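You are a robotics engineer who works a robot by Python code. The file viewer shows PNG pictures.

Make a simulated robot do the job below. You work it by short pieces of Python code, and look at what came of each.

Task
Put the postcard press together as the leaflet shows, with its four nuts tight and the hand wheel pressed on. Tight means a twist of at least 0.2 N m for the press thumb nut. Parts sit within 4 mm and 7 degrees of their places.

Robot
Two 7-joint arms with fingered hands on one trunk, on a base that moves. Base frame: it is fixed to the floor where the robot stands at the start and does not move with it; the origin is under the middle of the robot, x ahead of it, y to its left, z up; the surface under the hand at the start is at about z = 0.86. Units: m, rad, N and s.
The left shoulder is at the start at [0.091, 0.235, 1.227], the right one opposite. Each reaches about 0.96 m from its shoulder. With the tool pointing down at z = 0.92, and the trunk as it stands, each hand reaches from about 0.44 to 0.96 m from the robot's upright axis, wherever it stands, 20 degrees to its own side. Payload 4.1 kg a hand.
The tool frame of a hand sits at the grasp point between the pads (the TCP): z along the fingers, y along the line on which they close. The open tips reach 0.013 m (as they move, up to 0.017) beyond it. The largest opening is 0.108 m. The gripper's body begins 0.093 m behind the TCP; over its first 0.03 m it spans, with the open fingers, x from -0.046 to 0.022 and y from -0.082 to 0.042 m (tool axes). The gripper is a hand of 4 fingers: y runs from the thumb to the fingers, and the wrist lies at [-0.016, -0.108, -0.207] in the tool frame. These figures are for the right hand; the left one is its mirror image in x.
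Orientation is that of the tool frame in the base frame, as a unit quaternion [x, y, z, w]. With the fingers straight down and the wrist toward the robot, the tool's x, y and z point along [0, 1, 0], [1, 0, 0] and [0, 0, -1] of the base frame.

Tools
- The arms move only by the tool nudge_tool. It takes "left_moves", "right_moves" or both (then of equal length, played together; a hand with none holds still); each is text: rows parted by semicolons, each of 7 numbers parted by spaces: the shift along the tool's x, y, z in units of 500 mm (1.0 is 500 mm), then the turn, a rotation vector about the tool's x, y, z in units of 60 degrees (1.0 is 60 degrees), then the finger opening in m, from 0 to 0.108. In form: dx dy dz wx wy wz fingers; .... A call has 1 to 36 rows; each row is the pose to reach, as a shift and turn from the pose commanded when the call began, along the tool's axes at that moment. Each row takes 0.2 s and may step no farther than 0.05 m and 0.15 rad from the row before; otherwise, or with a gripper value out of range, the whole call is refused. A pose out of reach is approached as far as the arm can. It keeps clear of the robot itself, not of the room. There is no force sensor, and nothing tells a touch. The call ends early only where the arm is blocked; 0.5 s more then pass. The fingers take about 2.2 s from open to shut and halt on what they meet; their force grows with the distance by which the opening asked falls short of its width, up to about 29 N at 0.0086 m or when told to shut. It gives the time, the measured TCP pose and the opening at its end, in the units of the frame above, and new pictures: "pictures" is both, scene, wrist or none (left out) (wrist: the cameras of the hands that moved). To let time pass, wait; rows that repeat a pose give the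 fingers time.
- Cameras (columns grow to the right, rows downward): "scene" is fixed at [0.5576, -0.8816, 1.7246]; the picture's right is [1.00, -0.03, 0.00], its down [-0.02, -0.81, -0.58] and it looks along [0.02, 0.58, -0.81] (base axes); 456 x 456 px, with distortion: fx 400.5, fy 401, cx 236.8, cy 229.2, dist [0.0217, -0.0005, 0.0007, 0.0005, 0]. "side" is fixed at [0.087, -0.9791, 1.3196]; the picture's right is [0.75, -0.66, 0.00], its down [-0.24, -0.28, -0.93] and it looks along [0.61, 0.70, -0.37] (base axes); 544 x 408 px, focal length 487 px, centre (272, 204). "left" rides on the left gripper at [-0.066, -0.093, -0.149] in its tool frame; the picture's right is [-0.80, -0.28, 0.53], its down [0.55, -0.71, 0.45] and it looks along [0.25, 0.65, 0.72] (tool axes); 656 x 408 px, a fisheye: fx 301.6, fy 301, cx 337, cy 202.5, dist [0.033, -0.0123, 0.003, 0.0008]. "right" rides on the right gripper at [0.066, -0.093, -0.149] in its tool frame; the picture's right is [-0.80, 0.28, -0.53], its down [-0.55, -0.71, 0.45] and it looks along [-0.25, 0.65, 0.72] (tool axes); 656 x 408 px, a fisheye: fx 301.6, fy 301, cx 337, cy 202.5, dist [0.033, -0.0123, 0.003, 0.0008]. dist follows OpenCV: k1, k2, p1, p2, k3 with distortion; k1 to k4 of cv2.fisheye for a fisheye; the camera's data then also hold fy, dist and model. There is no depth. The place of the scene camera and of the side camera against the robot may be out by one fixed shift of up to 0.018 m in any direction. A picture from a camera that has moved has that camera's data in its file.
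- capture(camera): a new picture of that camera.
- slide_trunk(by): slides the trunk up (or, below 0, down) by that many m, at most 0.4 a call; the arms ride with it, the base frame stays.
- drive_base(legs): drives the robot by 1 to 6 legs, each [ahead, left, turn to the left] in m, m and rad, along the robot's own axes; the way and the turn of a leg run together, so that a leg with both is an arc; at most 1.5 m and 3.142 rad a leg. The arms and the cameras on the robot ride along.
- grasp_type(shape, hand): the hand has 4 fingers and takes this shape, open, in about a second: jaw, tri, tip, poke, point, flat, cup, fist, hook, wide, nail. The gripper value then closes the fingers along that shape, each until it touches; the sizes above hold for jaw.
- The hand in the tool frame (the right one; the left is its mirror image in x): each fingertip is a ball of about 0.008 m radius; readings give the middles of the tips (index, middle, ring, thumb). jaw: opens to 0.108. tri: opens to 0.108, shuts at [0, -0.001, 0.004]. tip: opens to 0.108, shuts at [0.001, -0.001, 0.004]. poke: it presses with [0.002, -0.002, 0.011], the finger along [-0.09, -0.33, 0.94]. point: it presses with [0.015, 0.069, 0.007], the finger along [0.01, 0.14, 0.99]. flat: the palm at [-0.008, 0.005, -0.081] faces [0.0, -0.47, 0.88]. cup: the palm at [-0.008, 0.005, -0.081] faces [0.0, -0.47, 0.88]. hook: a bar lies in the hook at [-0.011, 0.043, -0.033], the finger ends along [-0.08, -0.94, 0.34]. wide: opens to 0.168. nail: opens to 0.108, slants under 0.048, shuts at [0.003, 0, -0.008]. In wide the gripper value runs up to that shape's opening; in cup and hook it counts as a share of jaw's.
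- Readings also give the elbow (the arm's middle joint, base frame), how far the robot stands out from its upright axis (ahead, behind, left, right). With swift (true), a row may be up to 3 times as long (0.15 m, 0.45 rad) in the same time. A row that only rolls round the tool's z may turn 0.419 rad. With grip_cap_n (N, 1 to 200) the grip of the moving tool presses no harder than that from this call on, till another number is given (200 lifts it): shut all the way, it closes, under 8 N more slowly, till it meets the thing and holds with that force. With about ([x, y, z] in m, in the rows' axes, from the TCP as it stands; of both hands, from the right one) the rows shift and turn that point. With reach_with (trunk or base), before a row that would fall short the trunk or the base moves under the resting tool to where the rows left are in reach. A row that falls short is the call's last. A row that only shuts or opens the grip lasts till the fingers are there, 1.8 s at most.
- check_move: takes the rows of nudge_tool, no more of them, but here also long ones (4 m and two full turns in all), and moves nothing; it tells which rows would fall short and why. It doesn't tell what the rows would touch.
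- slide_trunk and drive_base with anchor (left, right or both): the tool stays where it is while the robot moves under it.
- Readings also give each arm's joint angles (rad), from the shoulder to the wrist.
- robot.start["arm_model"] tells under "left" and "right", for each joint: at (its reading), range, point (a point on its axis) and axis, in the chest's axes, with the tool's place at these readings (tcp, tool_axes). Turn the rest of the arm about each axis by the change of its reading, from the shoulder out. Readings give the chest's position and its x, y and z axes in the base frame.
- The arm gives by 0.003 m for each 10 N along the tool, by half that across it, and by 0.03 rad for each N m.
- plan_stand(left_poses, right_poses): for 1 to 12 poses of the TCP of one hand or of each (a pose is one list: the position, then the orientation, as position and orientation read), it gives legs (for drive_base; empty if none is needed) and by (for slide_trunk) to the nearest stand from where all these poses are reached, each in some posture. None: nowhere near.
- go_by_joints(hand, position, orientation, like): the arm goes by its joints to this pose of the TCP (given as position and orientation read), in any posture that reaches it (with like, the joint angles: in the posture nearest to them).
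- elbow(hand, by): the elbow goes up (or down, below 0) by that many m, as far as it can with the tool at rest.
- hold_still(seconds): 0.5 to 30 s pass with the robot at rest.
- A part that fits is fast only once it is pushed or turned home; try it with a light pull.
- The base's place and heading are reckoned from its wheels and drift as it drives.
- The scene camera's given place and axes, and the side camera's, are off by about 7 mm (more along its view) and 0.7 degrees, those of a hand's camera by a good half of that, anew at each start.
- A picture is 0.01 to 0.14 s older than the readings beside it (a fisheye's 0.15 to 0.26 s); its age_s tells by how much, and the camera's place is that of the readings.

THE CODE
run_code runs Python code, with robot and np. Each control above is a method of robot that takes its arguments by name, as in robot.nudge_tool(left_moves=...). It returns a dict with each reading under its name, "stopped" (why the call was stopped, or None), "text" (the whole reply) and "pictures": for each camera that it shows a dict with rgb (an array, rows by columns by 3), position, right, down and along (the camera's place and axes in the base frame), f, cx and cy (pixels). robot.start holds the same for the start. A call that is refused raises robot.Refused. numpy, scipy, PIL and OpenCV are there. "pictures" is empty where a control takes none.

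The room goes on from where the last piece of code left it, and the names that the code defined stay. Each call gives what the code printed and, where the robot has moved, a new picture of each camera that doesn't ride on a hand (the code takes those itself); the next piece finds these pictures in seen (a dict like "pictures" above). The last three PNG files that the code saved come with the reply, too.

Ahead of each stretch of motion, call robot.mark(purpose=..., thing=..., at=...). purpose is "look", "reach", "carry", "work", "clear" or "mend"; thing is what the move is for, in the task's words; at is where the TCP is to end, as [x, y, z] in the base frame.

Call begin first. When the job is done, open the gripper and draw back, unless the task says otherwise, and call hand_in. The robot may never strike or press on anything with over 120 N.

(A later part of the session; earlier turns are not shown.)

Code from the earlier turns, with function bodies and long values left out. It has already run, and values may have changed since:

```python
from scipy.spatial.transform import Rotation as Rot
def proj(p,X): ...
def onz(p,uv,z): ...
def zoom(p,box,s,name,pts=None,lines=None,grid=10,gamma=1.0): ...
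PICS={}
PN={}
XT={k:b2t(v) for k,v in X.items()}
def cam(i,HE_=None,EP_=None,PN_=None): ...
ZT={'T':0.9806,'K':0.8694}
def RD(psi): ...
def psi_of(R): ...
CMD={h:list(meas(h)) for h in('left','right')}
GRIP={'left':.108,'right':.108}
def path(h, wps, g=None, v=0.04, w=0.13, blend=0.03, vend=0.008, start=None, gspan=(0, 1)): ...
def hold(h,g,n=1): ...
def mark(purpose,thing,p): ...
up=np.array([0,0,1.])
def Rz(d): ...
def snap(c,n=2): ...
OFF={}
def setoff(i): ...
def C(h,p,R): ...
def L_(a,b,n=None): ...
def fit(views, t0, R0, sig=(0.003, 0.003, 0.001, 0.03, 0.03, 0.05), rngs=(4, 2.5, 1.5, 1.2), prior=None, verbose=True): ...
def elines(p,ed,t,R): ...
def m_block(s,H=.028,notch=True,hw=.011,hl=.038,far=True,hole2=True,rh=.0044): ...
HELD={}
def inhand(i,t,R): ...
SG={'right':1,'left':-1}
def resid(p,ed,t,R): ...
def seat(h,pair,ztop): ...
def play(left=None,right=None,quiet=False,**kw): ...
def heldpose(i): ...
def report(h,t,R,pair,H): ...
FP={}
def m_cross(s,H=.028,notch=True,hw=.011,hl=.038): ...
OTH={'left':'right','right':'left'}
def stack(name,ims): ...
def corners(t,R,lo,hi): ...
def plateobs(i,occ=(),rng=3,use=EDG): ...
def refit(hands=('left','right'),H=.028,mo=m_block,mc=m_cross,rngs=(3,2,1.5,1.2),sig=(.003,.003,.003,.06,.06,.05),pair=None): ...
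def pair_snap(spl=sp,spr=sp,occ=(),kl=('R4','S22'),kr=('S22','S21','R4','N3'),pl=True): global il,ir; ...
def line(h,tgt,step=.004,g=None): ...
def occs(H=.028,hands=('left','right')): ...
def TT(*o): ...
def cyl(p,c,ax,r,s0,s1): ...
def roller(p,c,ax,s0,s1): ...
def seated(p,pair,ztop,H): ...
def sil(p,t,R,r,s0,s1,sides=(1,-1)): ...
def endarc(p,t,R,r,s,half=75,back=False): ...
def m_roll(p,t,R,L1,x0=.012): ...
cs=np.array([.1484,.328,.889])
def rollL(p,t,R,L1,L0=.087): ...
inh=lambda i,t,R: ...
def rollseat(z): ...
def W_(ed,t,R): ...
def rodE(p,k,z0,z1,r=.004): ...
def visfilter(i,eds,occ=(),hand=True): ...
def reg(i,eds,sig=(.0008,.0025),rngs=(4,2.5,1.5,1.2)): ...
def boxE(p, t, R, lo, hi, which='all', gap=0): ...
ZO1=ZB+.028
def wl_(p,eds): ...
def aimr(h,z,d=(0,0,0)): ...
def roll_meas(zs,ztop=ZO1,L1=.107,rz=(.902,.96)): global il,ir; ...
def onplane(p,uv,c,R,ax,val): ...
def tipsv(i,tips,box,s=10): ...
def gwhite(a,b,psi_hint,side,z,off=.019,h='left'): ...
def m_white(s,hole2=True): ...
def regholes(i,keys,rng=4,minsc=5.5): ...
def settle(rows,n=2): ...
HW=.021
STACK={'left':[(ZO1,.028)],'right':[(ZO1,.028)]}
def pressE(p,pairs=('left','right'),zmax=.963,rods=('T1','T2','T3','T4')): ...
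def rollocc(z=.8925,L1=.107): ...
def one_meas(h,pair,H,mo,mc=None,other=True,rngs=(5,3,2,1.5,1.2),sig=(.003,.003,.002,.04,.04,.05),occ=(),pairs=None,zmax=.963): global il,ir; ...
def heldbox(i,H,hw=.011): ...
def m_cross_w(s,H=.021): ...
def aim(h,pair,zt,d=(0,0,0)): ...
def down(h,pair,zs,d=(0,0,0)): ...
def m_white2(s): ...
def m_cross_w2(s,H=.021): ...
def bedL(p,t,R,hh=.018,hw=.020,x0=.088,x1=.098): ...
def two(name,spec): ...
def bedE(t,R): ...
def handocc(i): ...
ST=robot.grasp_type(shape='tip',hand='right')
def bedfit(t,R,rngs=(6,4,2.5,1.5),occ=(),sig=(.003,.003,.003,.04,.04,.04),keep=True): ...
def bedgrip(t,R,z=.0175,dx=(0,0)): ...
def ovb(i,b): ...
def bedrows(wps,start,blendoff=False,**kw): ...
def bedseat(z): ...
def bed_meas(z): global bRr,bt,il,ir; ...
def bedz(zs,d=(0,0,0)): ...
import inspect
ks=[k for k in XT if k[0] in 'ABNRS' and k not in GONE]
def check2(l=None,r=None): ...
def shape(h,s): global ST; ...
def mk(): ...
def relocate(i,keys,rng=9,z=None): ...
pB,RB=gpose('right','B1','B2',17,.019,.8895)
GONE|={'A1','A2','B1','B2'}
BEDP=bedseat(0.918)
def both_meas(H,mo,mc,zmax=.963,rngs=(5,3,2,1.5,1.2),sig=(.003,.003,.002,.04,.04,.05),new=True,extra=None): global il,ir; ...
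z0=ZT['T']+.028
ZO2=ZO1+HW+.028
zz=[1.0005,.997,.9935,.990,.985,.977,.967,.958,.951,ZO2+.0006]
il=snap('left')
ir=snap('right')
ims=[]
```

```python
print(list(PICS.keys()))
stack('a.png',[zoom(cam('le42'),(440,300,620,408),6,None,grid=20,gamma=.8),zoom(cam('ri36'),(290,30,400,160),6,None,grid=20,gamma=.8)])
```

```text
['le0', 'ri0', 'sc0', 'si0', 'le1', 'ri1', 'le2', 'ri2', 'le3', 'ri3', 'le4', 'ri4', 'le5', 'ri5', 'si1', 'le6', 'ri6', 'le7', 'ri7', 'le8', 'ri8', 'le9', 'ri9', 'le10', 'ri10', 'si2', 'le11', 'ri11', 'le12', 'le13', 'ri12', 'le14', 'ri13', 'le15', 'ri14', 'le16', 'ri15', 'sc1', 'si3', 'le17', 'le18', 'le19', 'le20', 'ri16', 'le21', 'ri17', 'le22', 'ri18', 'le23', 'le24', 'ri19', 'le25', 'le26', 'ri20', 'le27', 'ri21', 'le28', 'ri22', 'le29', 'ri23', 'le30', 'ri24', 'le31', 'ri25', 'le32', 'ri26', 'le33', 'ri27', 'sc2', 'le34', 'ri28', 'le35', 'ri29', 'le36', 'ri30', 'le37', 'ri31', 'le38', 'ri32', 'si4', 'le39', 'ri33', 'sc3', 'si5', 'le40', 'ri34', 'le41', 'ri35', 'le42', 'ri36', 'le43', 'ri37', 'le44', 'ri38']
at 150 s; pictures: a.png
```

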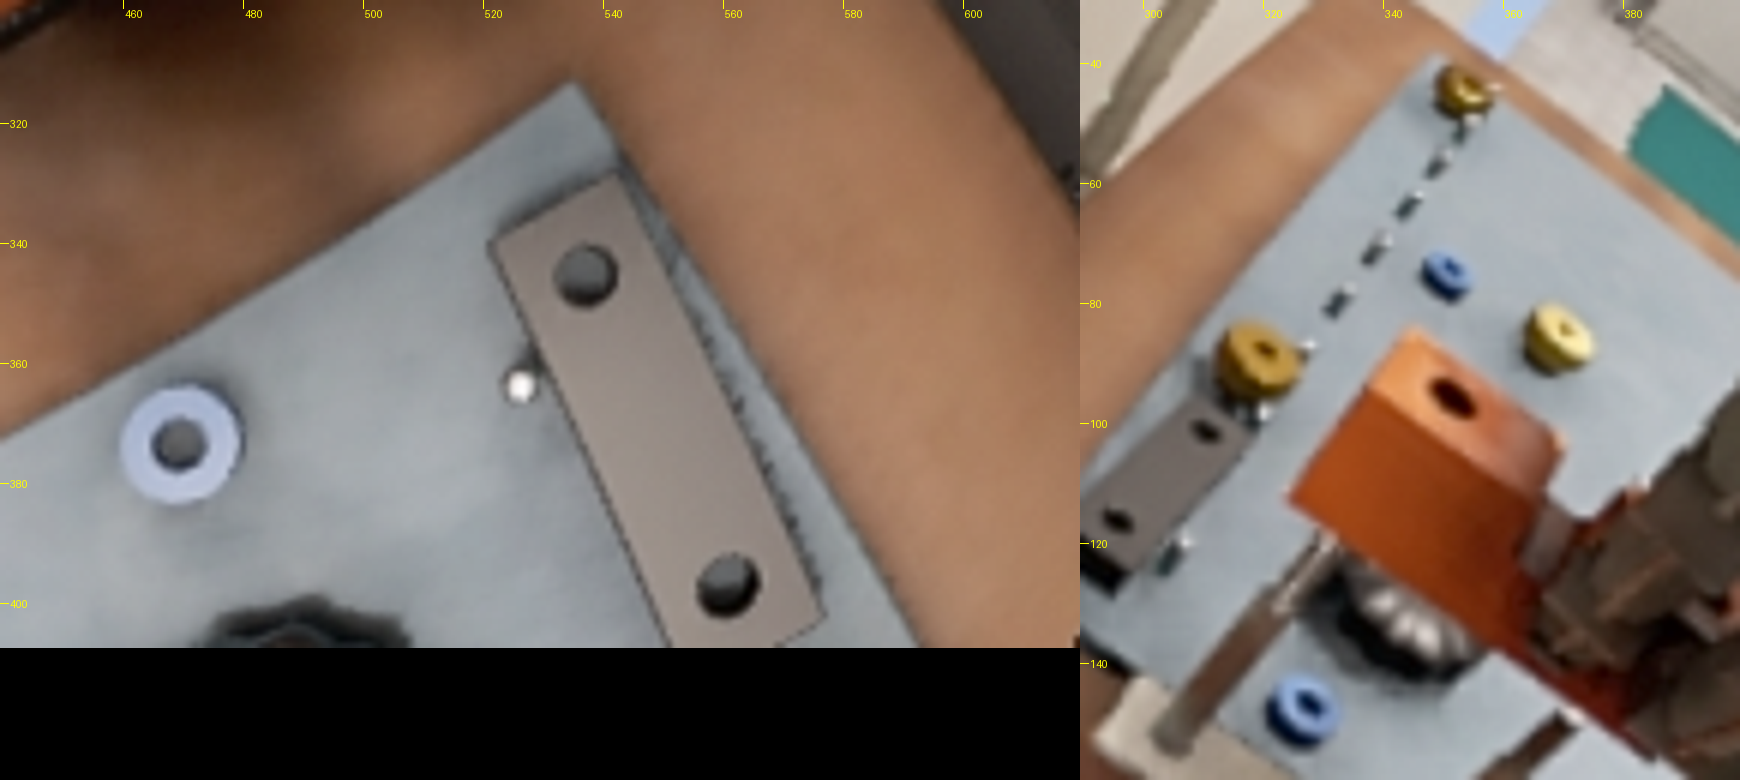

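```python
regholes('ri34',['R2','R3','S11'],rng=6,minsc=5)
print(RB,cs)
p=cam('ri34'); t=np.array(cs); R=Rz(0)
cr=[np.ravel(onz(p,np.array(u)/1.4-[656,0],.882)) for u in ([1161,342],[1050,432],[1108,276],[993,355])]; print(np.round(cr,4))
zoom(p,(0,150,300,408),4,'a.png',lines=rollL(p,t,R,.087),grid=20)
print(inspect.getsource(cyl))
```

```text
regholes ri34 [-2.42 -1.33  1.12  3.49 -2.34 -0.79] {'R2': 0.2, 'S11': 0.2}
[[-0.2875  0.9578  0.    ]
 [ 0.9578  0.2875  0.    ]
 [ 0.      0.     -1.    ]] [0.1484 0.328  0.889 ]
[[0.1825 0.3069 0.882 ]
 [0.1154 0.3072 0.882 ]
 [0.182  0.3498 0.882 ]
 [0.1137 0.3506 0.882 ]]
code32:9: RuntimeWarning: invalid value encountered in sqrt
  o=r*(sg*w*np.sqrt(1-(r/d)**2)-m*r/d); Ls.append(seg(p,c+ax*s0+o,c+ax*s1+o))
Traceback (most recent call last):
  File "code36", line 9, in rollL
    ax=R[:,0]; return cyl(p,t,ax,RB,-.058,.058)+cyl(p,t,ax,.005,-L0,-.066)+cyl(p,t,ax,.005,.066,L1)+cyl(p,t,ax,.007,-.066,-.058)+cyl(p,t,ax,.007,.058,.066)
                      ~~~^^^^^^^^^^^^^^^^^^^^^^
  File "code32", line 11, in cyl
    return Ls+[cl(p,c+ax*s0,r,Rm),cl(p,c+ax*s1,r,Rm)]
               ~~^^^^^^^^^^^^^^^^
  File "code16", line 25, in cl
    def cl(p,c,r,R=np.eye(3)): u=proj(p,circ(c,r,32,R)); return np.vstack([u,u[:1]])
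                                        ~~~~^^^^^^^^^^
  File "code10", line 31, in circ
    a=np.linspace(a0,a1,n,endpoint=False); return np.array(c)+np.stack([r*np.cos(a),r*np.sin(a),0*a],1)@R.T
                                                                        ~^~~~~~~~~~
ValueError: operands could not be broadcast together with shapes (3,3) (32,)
at 150 s; pictures: none, as the robot has not moved
```

```python
RB=.018
p=cam('ri34'); t=np.array(cs); R=Rz(0)
zoom(p,(0,150,300,408),4,'a.png',lines=rollL(p,t,R,.087),grid=20)
```

```text
at 150 s; pictures: a.png
```

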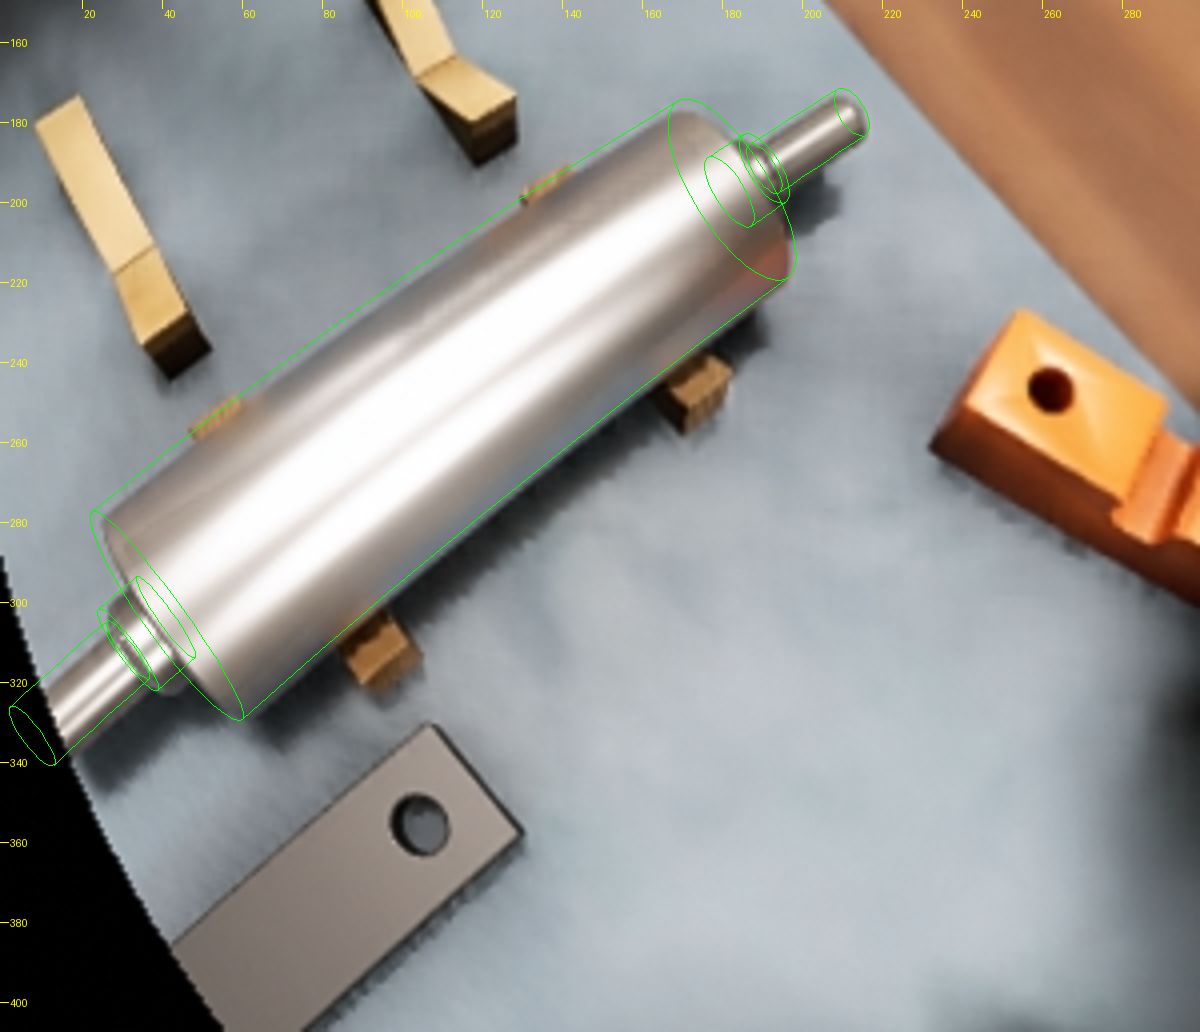

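```python
Rg=RD(-90); pg=np.array([cs[0]-.005,cs[1],.8895])
OFF['left']=(np.array([0.0,.0,0.0005]),np.eye(3))
mark('clear','orange blocks',[0.02,-0.21,1.03])
rl=hold('left',.034,1); GRIP['left']=.034; rr=hold('right',.034,1); GRIP['right']=.034
p0=CMD['left'][0]; p1=CMD['right'][0]
rl+=path('left',[(np.r_[p0[:2],1.022],None),(np.r_[pg[:2],1.0]-[.02,.04,0],Rg),(np.r_[pg[:2],.95],Rg)],g=.08,v=.04,blend=.018,gspan=(.35,1))
rr+=path('right',[(np.r_[p1[:2],1.022],None),(np.array([.02,-.21,1.03]),RD(90))],v=.03,blend=.018)
print([r[0].round(3) for r in rl[:7]])
if check2(rl,rr):
    play(left=rl,right=rr,grip_cap_n=200)
    mark('reach','silver roller',pg); shape('left','jaw')
    il=snap('left'); ir=snap('right'); isd=snap('side')
    p=cam(il); stack('a.png',[zoom(p,(150,60,656,408),2.4,None,lines=rollL(p,np.array(cs),Rz(0),.087),pts=proj(p,np.array([XT[k] for k in ks if k not in GONE])),grid=50),zoom(cam(ir),(150,50,400,350),2.8,None,grid=50)])
```

```text
[array([0.018, 0.08 , 0.945]), array([0.018, 0.08 , 0.963]), array([0.018, 0.08 , 0.992]), array([0.022, 0.089, 1.02 ]), array([0.039, 0.123, 1.017]), array([0.057, 0.158, 1.014]), array([0.075, 0.194, 1.01 ])]
every row is in reach
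left p [0.1438 0.3259 0.9504] psi -90.3 zax [-0.0022  0.0018 -1.    ] err mm [ 0.4 -2.1  0.4] deg [ 0.1   0.13 -0.25] w 0.0811 q [ 1.35  0.77 -1.5   1.36  2.14 -0.84 -1.  ] stop None
right p [ 0.0198 -0.2104  1.0288] psi 90.0 zax [ 0.0013  0.0062 -1.    ] err mm [-0.2 -0.4 -1.2] deg [ 0.35 -0.07 -0.03] w 0.0341 q [ 1.14  1.44 -1.28  1.6   2.33 -1.16 -1.4 ] stop None
at 155 s; pictures: scene, side, a.png
```

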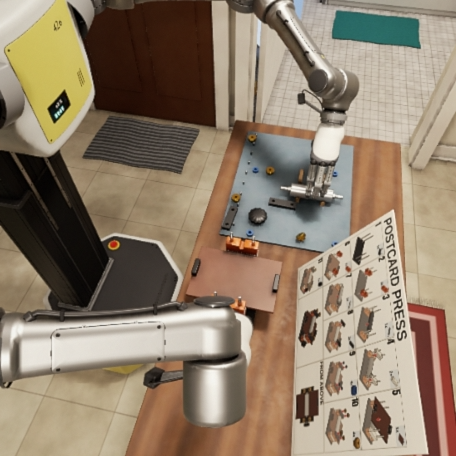

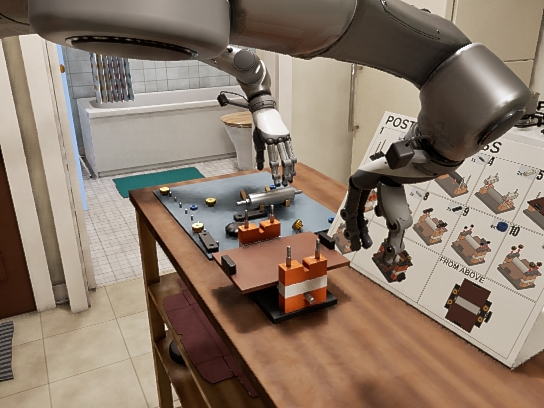

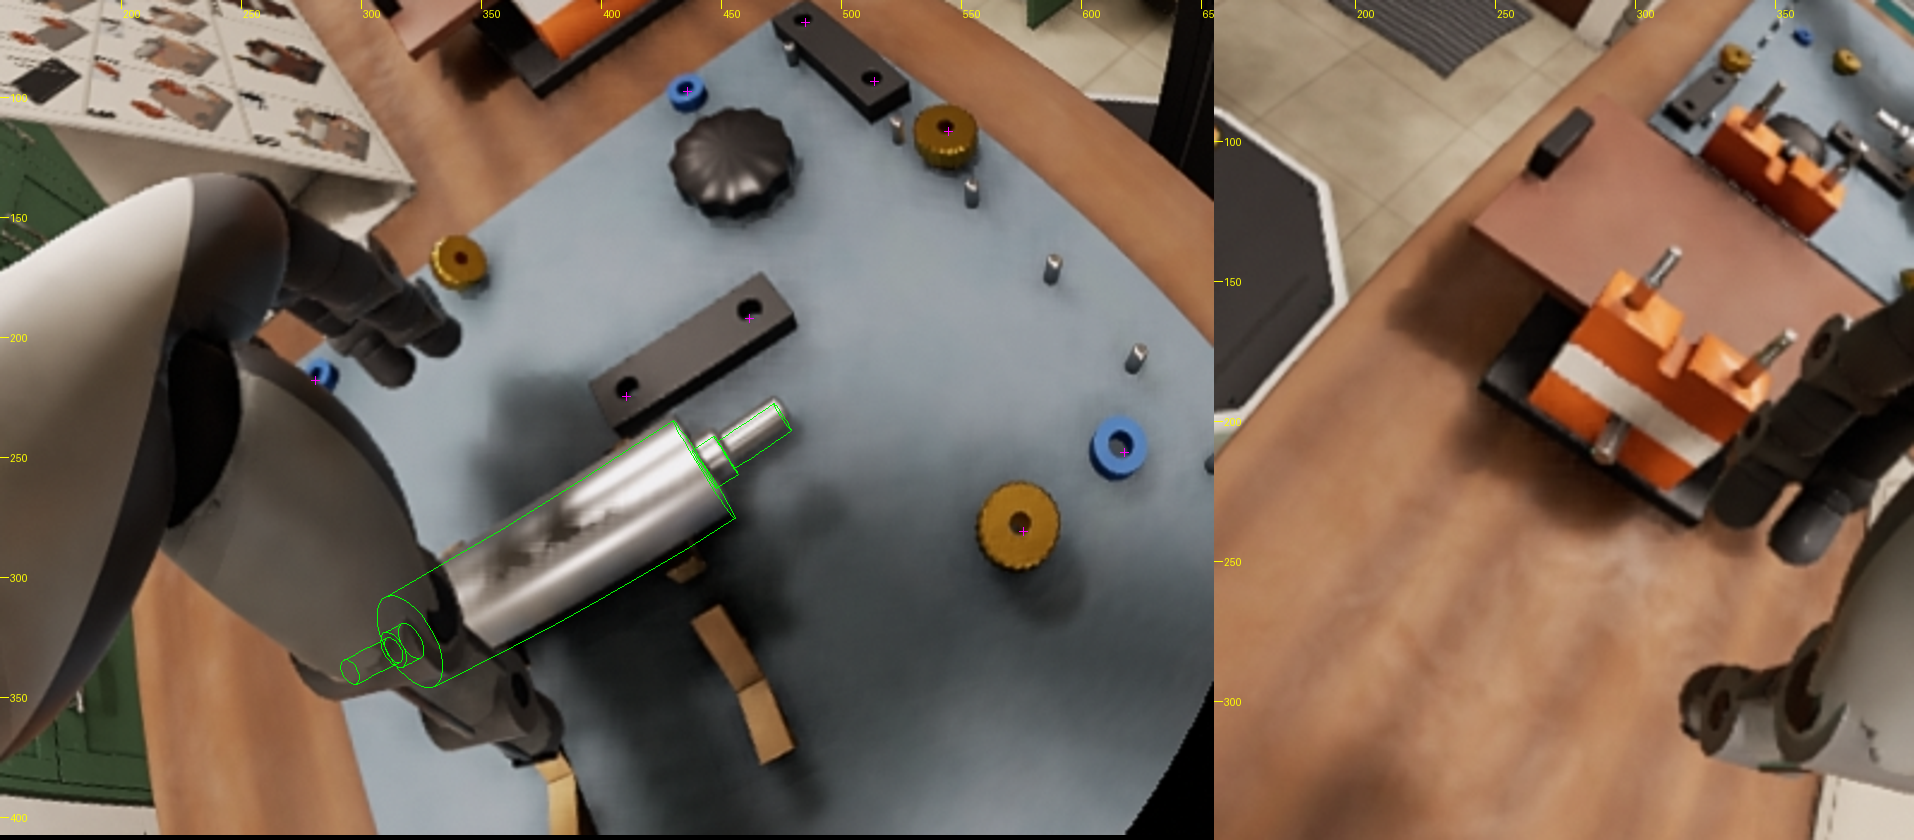

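```python
LOOK1=il
regholes(il,['S11','S12','S21','S22','N2','N3','R1','R4'],rng=6); setoff(il)
p=cam(il)
def rollE(p,t,ax,far=False):
    ed=[]
    for r,s0,s1 in((RB,-.056,.02),(.005,-.085,-.068)):
        m=t+ax*(s0+s1)/2-p['position']; m-=ax*(m@ax); d=np.linalg.norm(m); m/=d; w=np.cross(ax,m)
        for sg in(1,-1):
            o=r*(sg*w*np.sqrt(1-(r/d)**2)-m*r/d); ed.append(L_(o+ax*s0,o+ax*s1))
    m=t-p['position']; m-=ax*(m@ax); m/=np.linalg.norm(m); w=np.cross(ax,m)
    ed+=[L_(-ax*.058+w*.009,-ax*.058+w*.016),L_(-ax*.058-w*.009,-ax*.058-w*.016),L_(-ax*.087-w*.003,-ax*.087+w*.003)]
    return ed
ed=rollE(p,np.array(cs),np.array([1.,0,0])); t,R=fit([(p,ed)],np.array(cs),np.eye(3),sig=(.003,.003,.0006,.001,.003,.03),rngs=(3,2,1.5)); print(resid(p,ed,t,R))
zoom(p,(320,190,500,350),6,'a.png',lines=rollL(p,t,R,.087),grid=20)
ROLL0=(t,R)
```

```text
regholes le45 [-1.09  2.29 -1.45 -1.06  2.95 -0.54] {'S11': 1.1, 'S12': 1.4, 'S21': 0.3, 'S22': 0.4, 'N3': 0.2, 'R1': 0.5, 'R4': 0.5}
le45 true [0.1438 0.328  0.9507] cmd-true mm [-0.4 -0.  -0.7] deg(tool) [-0.18  0.4  -0.4 ]
fit t [0.1485 0.3283 0.8893] d mm [0.1 0.3 0.3] rot deg [-0.    0.02 -0.01] med 0.1 n 119 sd [0.17 0.19 0.42 0.06 0.17 0.13]
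[0.0, -0.1, 0.1, 1.7, 0.0, 0.9, 0.2]
at 155 s; pictures: a.png
```

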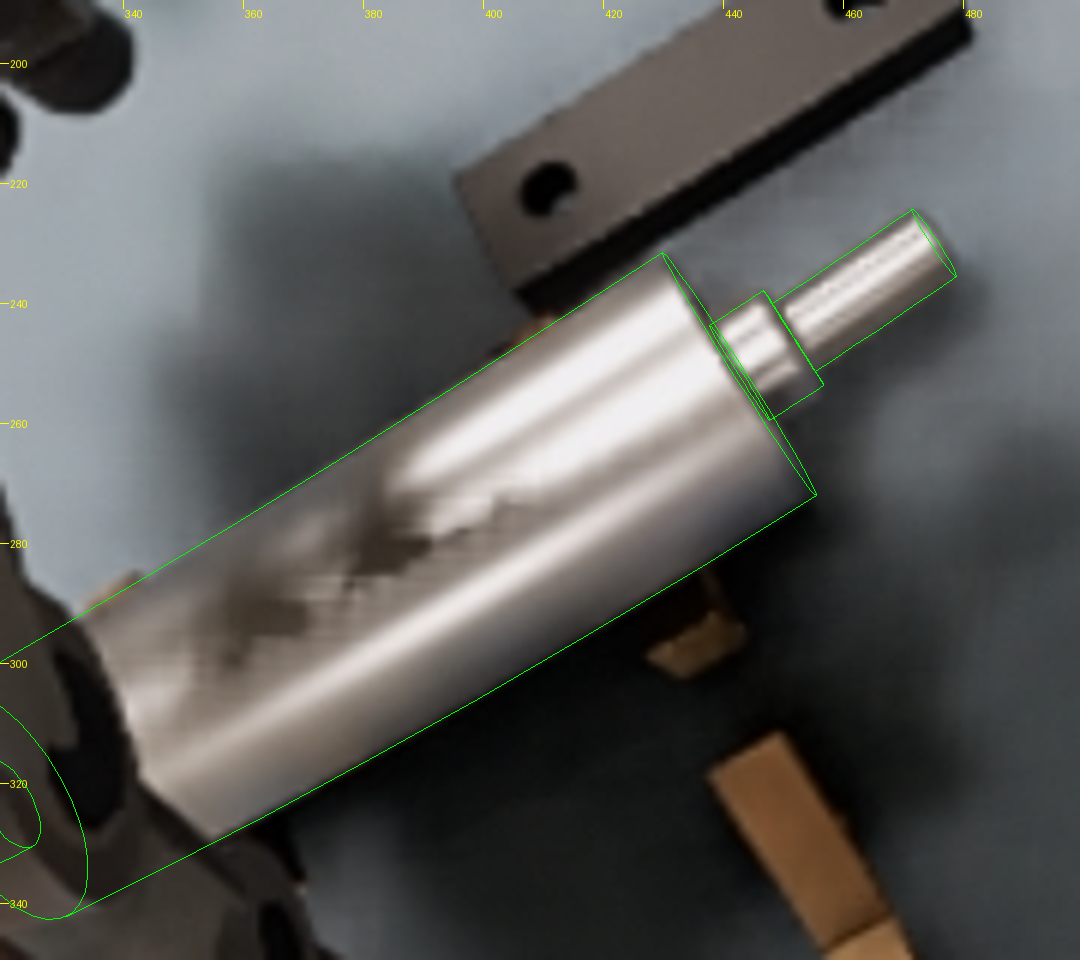

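```python
t=ROLL0[0]; pg=np.array([t[0]-.005,t[1],.890]); cp,cR=C('left',pg,RD(-90))
p0=CMD['left'][0]; rows=[]
for f,g in zip([.12,.28,.46,.64,.8,.93,1,1],[.096,.086,.076,.066,.056,.048,.046,.046]): rows.append((p0+(cp-p0)*f,cR,g))
rows+=[(cp,cR,0.)]*2
mark('reach','silver roller',pg); play(left=rows,grip_cap_n=28)
il=snap('left'); regholes(il,['S11','S12','S21','S22','N2','N3','R1','R4'],rng=6); setoff(il); p=cam(il)
ed=rollE(p,t,np.array([1.,0,0])); ed[0:2]=[(W[W[:,0]<-.02],Tn[W[:,0]<-.02]) for W,Tn in ed[0:2]]
t,R=fit([(p,ed)],t,np.eye(3),sig=(.003,.002,.001,.001,.01,.03),rngs=(4,3,2,1.5)); print(resid(p,ed,t,R))
zoom(p,(300,130,500,320),5,'a.png',lines=rollL(p,t,R,.087),grid=20)
inh(il,t,R@Rz(180)); print(HELD['left'])
```

```text
left p [0.1442 0.3263 0.8888] psi -89.9 zax [ 0.0044 -0.0035 -1.    ] err mm [ 1.  -2.  -0.5] deg [-0.02  0.14 -0.31] w 0.0335 q [ 1.24  0.7  -1.48  1.26  2.1  -0.79 -1.08] stop None
regholes le46 [-2.08  0.43 -1.56 -0.8   3.28 -1.56] {'S11': 0.7, 'S12': 1.2, 'S21': 0.3, 'S22': 0.3, 'N3': 0.2, 'R1': 1.1, 'R4': 0.3}
le46 true [0.1432 0.3275 0.8897] cmd-true mm [-0.   0.7 -0.4] deg(tool) [-0.04  0.37 -0.48]
fit t [0.1494 0.3284 0.8888] d mm [ 0.9  0.1 -0.6] rot deg [-0.    0.1   0.19] med 0.17 n 70 sd [0.17 0.34 0.51 0.06 0.51 0.35]
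[-0.1, 0.0, 0.0, None, 0.0, 0.8, 1.1]
(array([ 0.0062, -0.0009,  0.0009]), array([[-1.    ,  0.0048,  0.0021],
       [ 0.0048,  1.    ,  0.0024],
       [-0.0021,  0.0024, -1.    ]]))
at 158 s; pictures: scene, side, a.png
```

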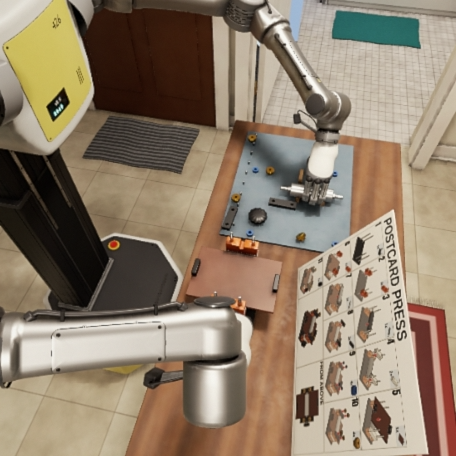

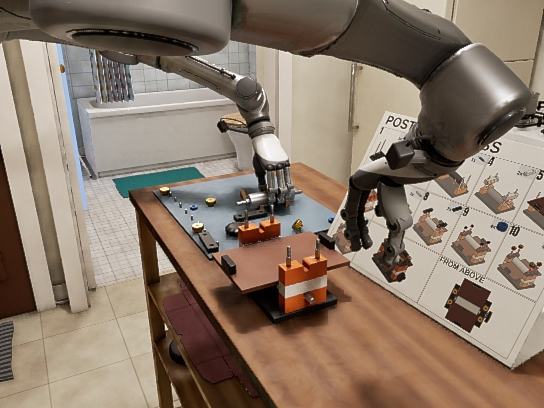

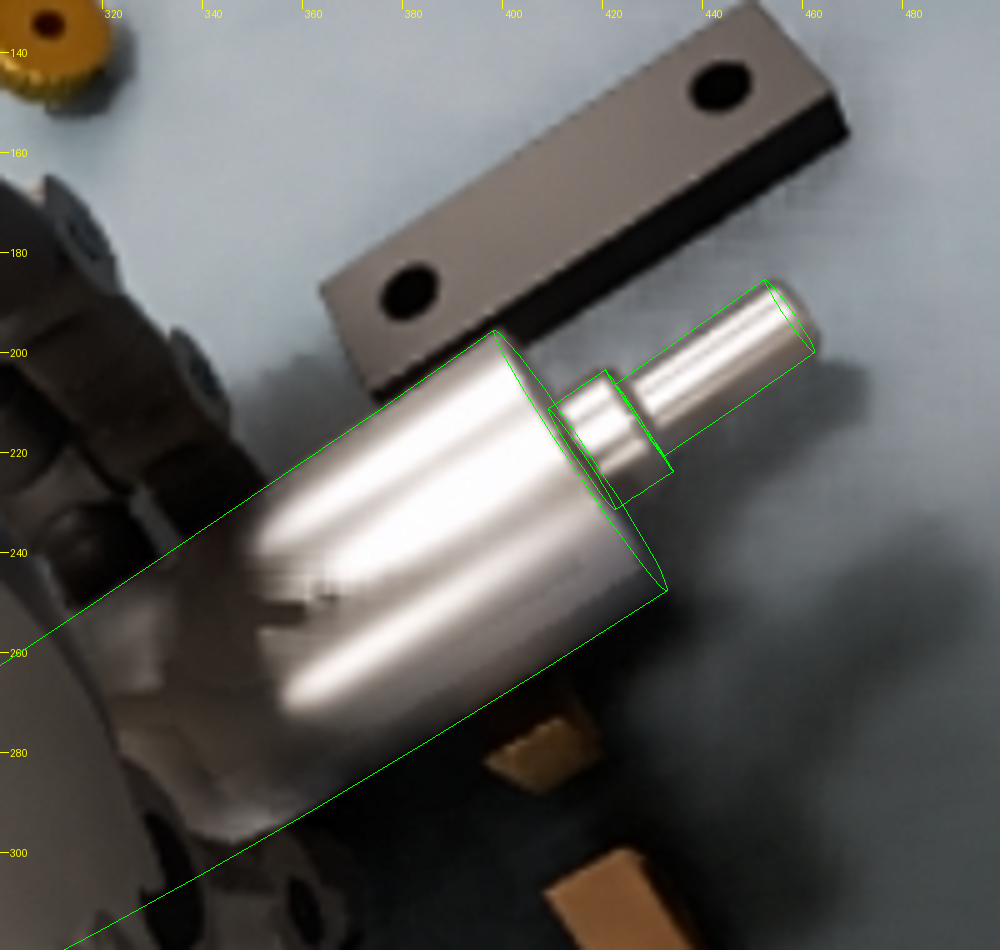

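```python
OFF['left']=(np.array([.002,.0007,0.0005]),np.eye(3))
ph,Rh=aimr('left',.958); p0=CMD['left'][0]
rl=path('left',[(np.r_[p0[:2],.96],None),(np.array([.09,.21,1.02]),RD(-50)),(np.r_[ph[:2],1.025]+[0,.0,0],Rh),(ph,Rh)],v=.036,blend=.02)
print([(r[0].round(3),round(psi_of(r[1]))) for r in rl])
rl=settle(rl,2)
if check2(rl):
    mark('carry','silver roller',aimr('left',.9415)[0]); play(left=rl)
    il=snap('left'); ir=snap('right'); isd=snap('side')
    stack('a.png',[zoom(cam(il),(280,60,560,340),3.3,None,grid=20,gamma=.8),zoom(cam(ir),(230,70,410,260),5,None,grid=20,gamma=.8)])
```

```text
[(array([0.143, 0.328, 0.907]), -90), (array([0.143, 0.328, 0.936]), -90), (array([0.14 , 0.32 , 0.963]), -87), (array([0.13 , 0.299, 0.975]), -80), (array([0.12 , 0.277, 0.986]), -73), (array([0.11 , 0.255, 0.997]), -65), (array([0.101, 0.233, 1.008]), -58), (array([0.09 , 0.21 , 1.018]), -51), (array([0.077, 0.18 , 1.021]), -43), (array([0.064, 0.149, 1.021]), -36), (array([0.05 , 0.117, 1.022]), -29), (array([0.037, 0.085, 1.023]), -21), (array([0.023, 0.053, 1.024]), -14), (array([0.009, 0.021, 1.024]), -6), (array([-0.   , -0.002,  1.016]), -1), (array([-0.001, -0.003,  0.991]), -1), (array([-0.001, -0.003,  0.971]), -1), (array([-0.001, -0.003,  0.959]), -1)]
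every row is in reach
left p [-0.0033 -0.0032  0.9617] psi -1.2 zax [-0.0003  0.0028 -1.    ] err mm [-2.4  0.3  2.3] deg [ 0.04  0.16 -0.37] w 0.028 q [ 1.53  0.07 -1.71  1.63  0.81 -1.42  2.06] stop None
at 162 s; pictures: scene, side, a.png
```

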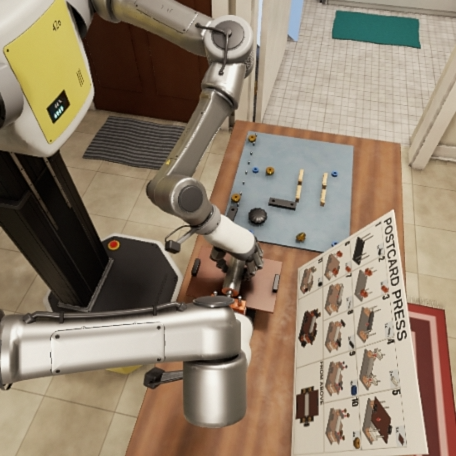

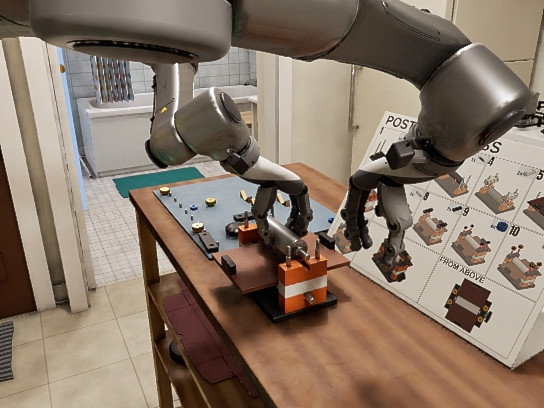

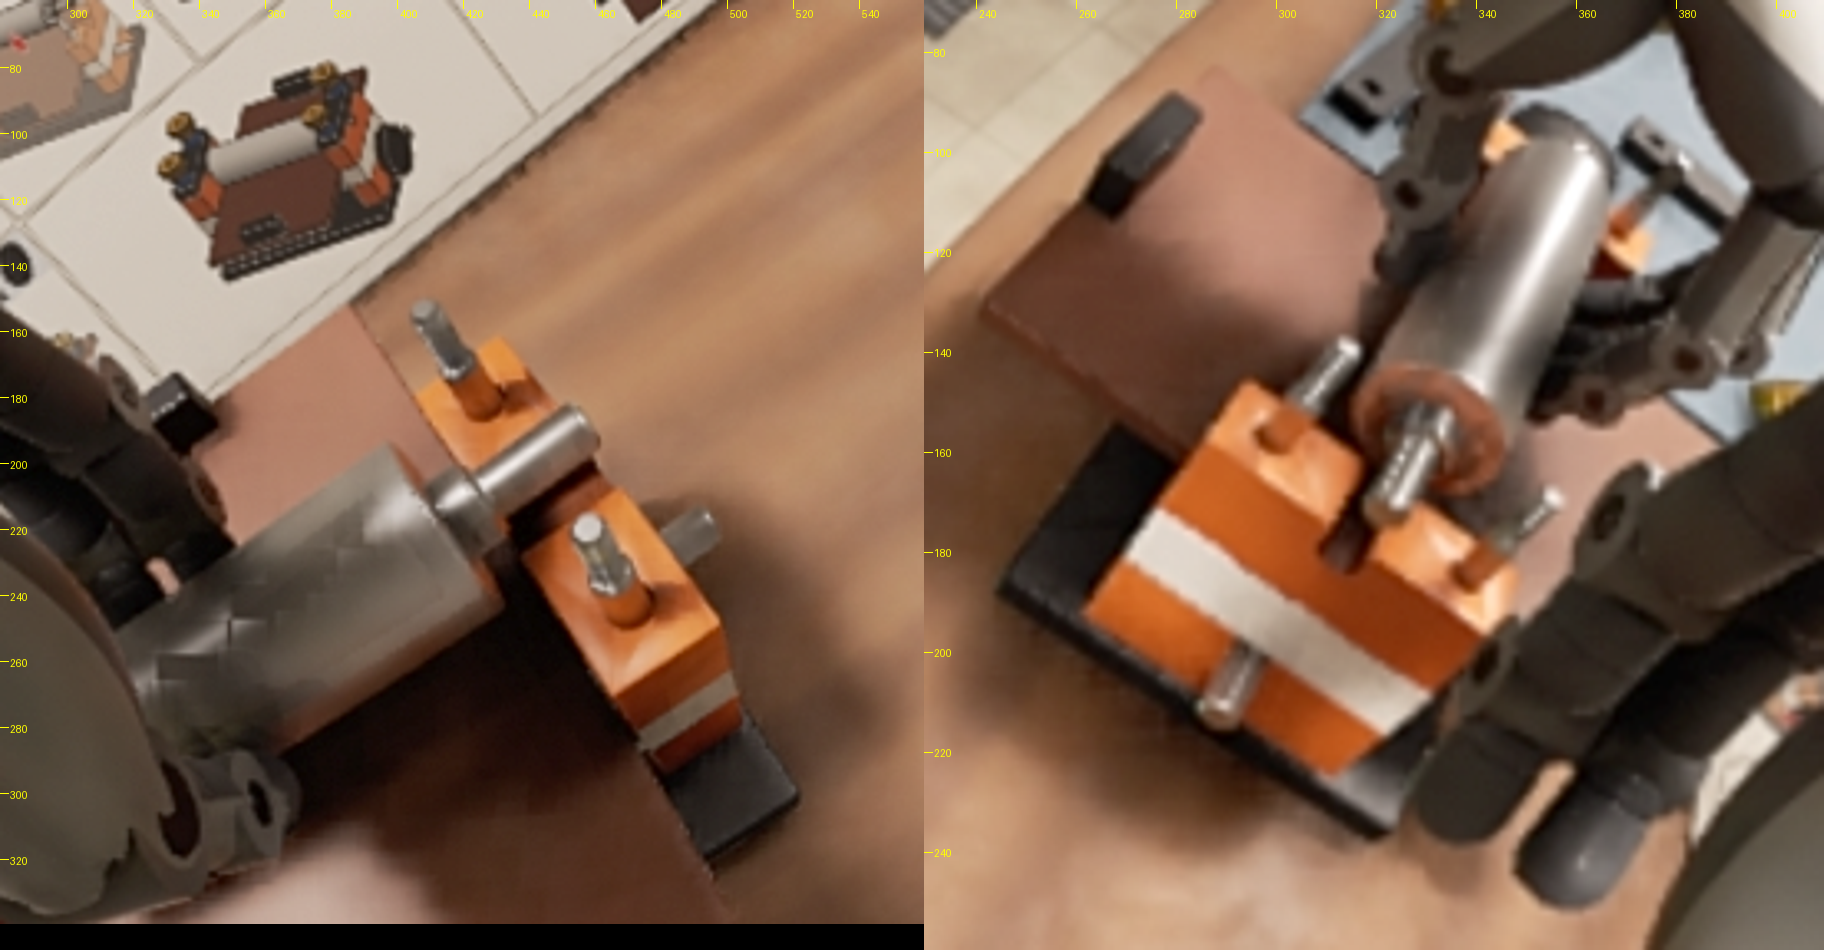

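```python
def regpress(i,occ,zmax=.963,pairs=('left','right')):
    p=cam(i); eds=[]
    for pr_ in pairs:
        zt,H=STACK[pr_][-1]; eds+=boxE(p,*seat('x',pr_,ZO2),[-.038,-.011,-.028],[.038,.011,0],'all' if zt==ZO2 else 'notop',.007)
        eds+=boxE(p,*seat('x',pr_,ZO1),[-.038,-.011,-.028],[.038,.011,0],'top',.007) if False else []
    eds=visfilter(i,eds,occ); reg(i,eds); return eds
t,R=heldpose(il); occ=[corners(t+up*.004,R,[-.09,-.008,-.008],[.09,.008,.012]),corners(t+up*.004,R,[-.058,-.018,-.018],[.058,.018,.022])]
e1_=regpress(il,occ,pairs=('right',)); setoff(il); e2_=regpress(ir,occ,pairs=('right',))
t,R=heldpose(il)
stack('a.png',[zoom(cam(il),(310,130,530,320),4.5,None,grid=10,gamma=.8,lines=wl_(cam(il),e1_)+rollL(cam(il),t,R,.088)),zoom(cam(ir),(260,80,390,230),6.5,None,grid=10,gamma=.8,lines=wl_(cam(ir),e2_)+rollL(cam(ir),t,R,.088))])
print(ST['left_fingertips'] if 'left_fingertips' in ST else [k for k in ST])
```

```text
reg le47 [-0.57  1.19 -0.86 -2.27  0.78  1.35] [0.1, -0.05, -0.5, 0.15, -0.2, 0.3, -0.1, 0.0, 0.1]
le47 true [-0.0037 -0.0052  0.9596] cmd-true mm [ 2.8  1.8 -0.2] deg(tool) [-0.35  0.08 -0.29]
reg ri40 [ 0.21  0.38 -0.27 -2.42 -0.22 -0.74] [-0.1, 0.0, -0.3, 0.4, 0.4, 0.1, 0.1]
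[[-0.0092, 0.0226, 0.0043], [0.0091, 0.0233, 0.0049], [0.0279, 0.0231, -0.0003], [0.0005, -0.0226, 0.0032]]
at 162 s; pictures: a.png
```

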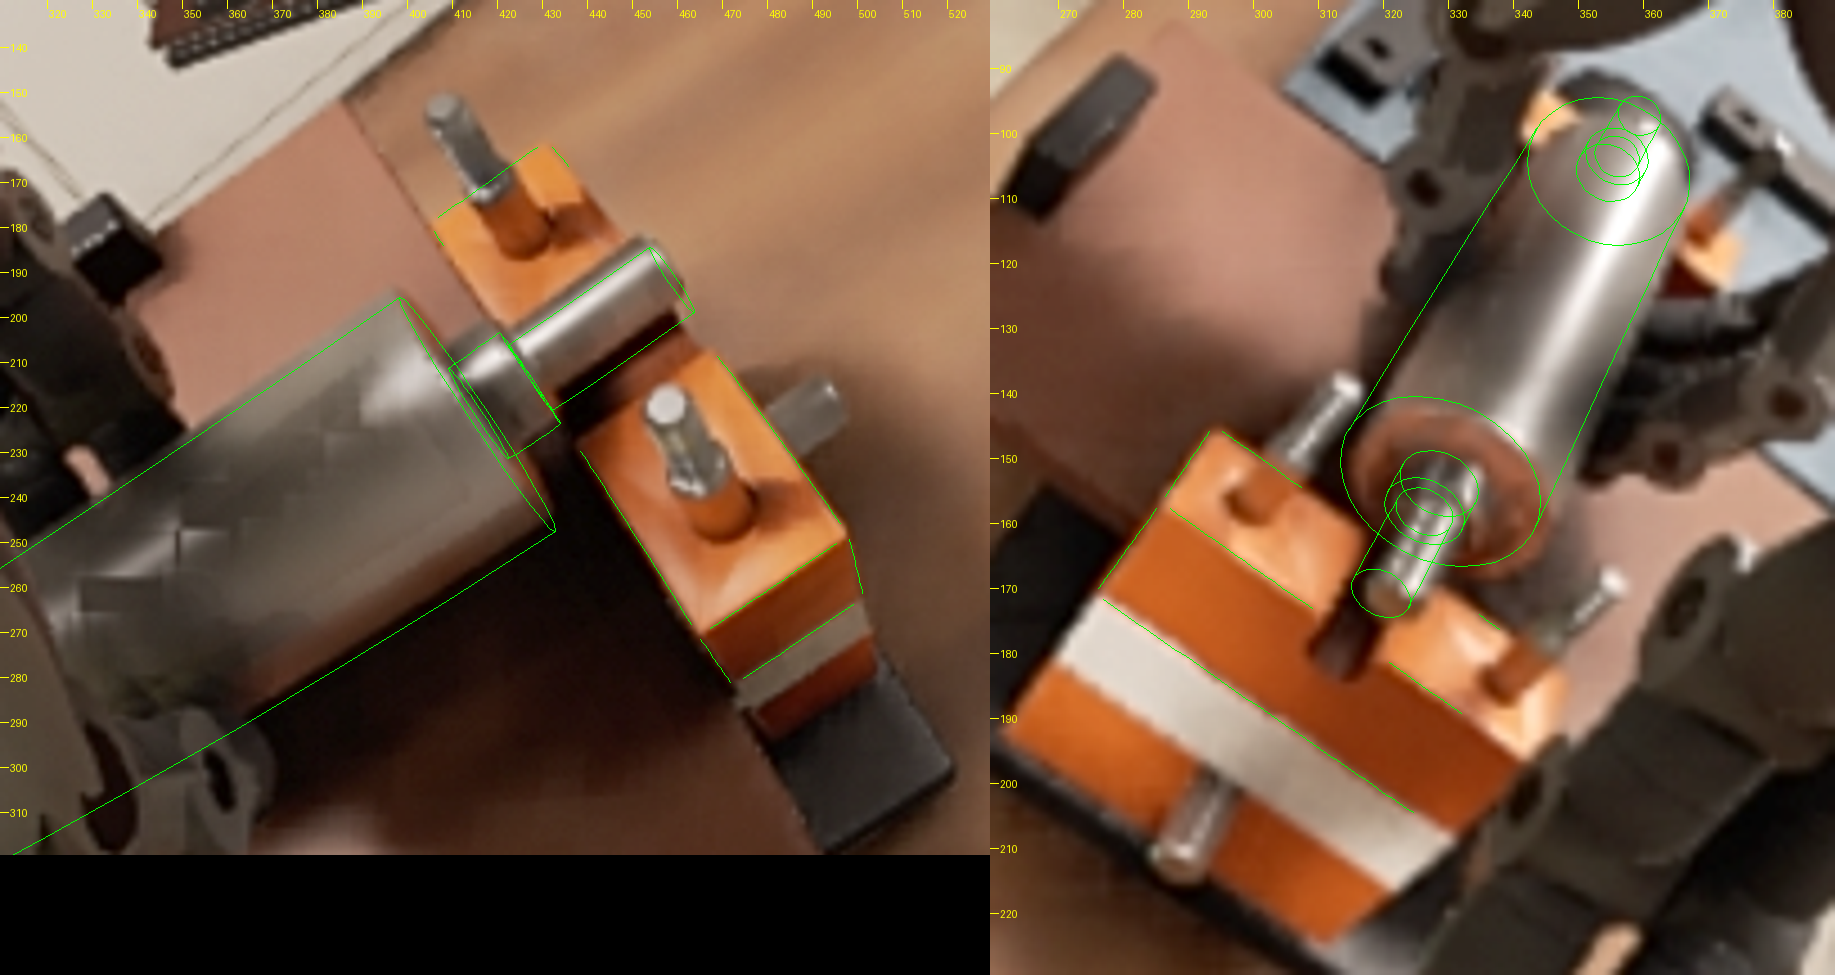

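```python
def silE(p,t,R,r,s0,s1):
    ax=R[:,0]; m=t+ax*(s0+s1)/2-p['position']; m-=ax*(m@ax); d=np.linalg.norm(m); m/=d; w=np.cross(ax,m); out=[]
    for sg in(1,-1):
        o=r*(sg*w*np.sqrt(1-(r/d)**2)-m*r/d); out.append(L_(R.T@(o+ax*s0),R.T@(o+ax*s1)))
    return out
def ringE(r,x,a0=0,a1=360,n=24):
    a=np.radians(np.linspace(a0,a1,n)); return (np.stack([x+0*a,r*np.cos(a),r*np.sin(a)],1),np.stack([0*a,-np.sin(a),np.cos(a)],1))
def roll_fit():
    t,R=heldpose(il); pl_,pr_=cam(il),cam(ir)
    m=t-pl_['position']; ax=R[:,0]; m-=ax*(m@ax); m/=np.linalg.norm(m); w=R.T@np.cross(ax,m)
    X=np.array([1.,0,0])
    eL=silE(pl_,t,R,RB,.015,.056)+silE(pl_,t,R,.005,.068,.085)+[L_(X*.058+w*.009,X*.058+w*.016),L_(X*.058-w*.009,X*.058-w*.016),L_(X*.088-w*.003,X*.088+w*.003)]
    eR=silE(pr_,t,R,RB,-.05,.05)+[ringE(RB-.0003,.058),ringE(.0047,.088,180,360,10)]
    t,R=fit([(pl_,eL),(pr_,eR)],t,R,sig=(.002,.002,.002,.02,.001,.02),rngs=(4,3,2,1.5)); print(resid(pl_,eL,t,R),resid(pr_,eR,t,R))
    inh(il,t,R); ts,Rs=rollseat(.9415); print('err right,far,up',(Rs.T@(t-ts)*1000).round(1),np.degrees(Rot.from_matrix(Rs.T@R).as_rotvec()).round(2),HELD['left'][0])
    stack('a.png',[zoom(cam(il),(310,130,530,320),4.5,None,grid=10,gamma=.8,lines=rollL(cam(il),t,R,.088)),zoom(cam(ir),(260,80,390,230),6.5,None,grid=10,gamma=.8,lines=rollL(cam(ir),t,R,.088))])
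roll_fit()
```

```text
fit t [-0.0019  0.0011  0.957 ] d mm [ 2.6  0.1 -1.6] rot deg [-0.99 -0.   -0.12] med 0.28 n 243 sd [0.12 0.17 0.33 0.33 0.06 0.14]
[0.0, -0.4, 0.1, 0.1, 0.75, -0.1, -0.75] [0.4, -0.2, -0.2, 0.0]
err right,far,up [ 0.9  1.8 15.5] [-0.34 -1.07 -0.41] [0.0064 0.0017 0.0026]
at 162 s; pictures: a.png
```

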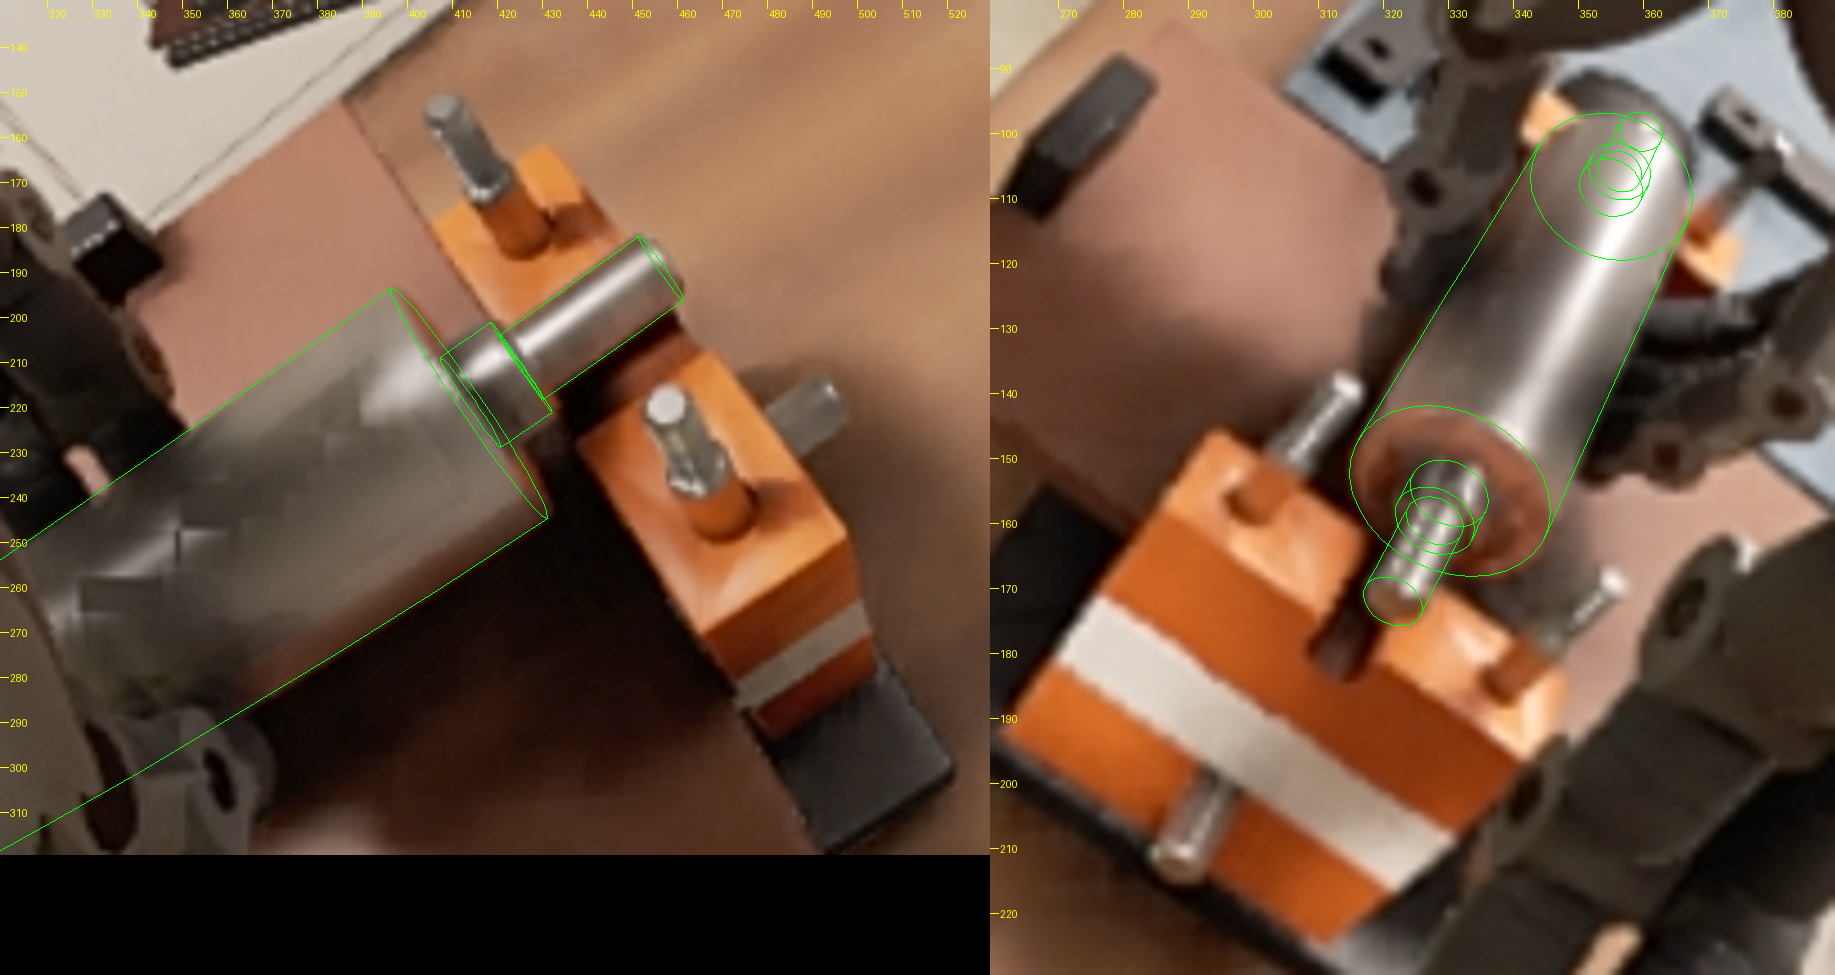

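```python
rows=[(*aimr('left',z,(0,.0002,0)),0.) for z in(.9565,.954,.951,.9475,.944,.9415,.9415,.9415)]
play(left=rows)
il=snap('left'); ir=snap('right')
t,R=heldpose(il); occ=[corners(t,R,[-.09,-.006,-.006],[.09,.006,.006]),corners(t,R,[-.058,-.018,-.018],[.058,.018,.018])]
e1_=regpress(il,occ,pairs=('right',)); setoff(il); e2_=regpress(ir,occ,pairs=('right',)); roll_fit()
```

```text
left p [-0.0044 -0.0028  0.944 ] psi -0.8 zax [ 0.0019  0.0216 -0.9998] err mm [-1.8 -0.4  0.2] deg [ 0.05  0.38 -0.3 ] w 0.0279 q [ 1.51  0.05 -1.74  1.6   0.79 -1.42  2.07] stop None
reg le48 [ 0.35  0.45 -0.16 -1.71  1.51  1.68] [0.1, -0.2, -0.1, 0.2, 0.1, 0.4, -0.3, -0.1, 0.0]
le48 true [-0.0051 -0.0042  0.9433] cmd-true mm [2.4 1.8 0.4] deg(tool) [-0.41  0.06 -0.41]
reg ri41 [ 0.14  0.49 -0.32 -2.67 -0.57 -0.29] [-0.05, 0.0, -0.2, 0.5, 0.5, 0.0, 0.0]
fit t [-0.0035  0.0022  0.941 ] d mm [-0.2 -0.   0.1] rot deg [0.27 0.   0.22] med 0.33 n 227 sd [0.14 0.17 0.35 0.34 0.06 0.15]
[0.1, -0.4, 0.0, 0.5, 0.05, -0.9, -0.3] [0.35, -0.3, 0.15, 0.25]
err right,far,up [-0.2  0.2 -0.5] [-0.07  0.29  0.11] [0.0063 0.0015 0.0024]
at 165 s; pictures: scene, side, a.png
```

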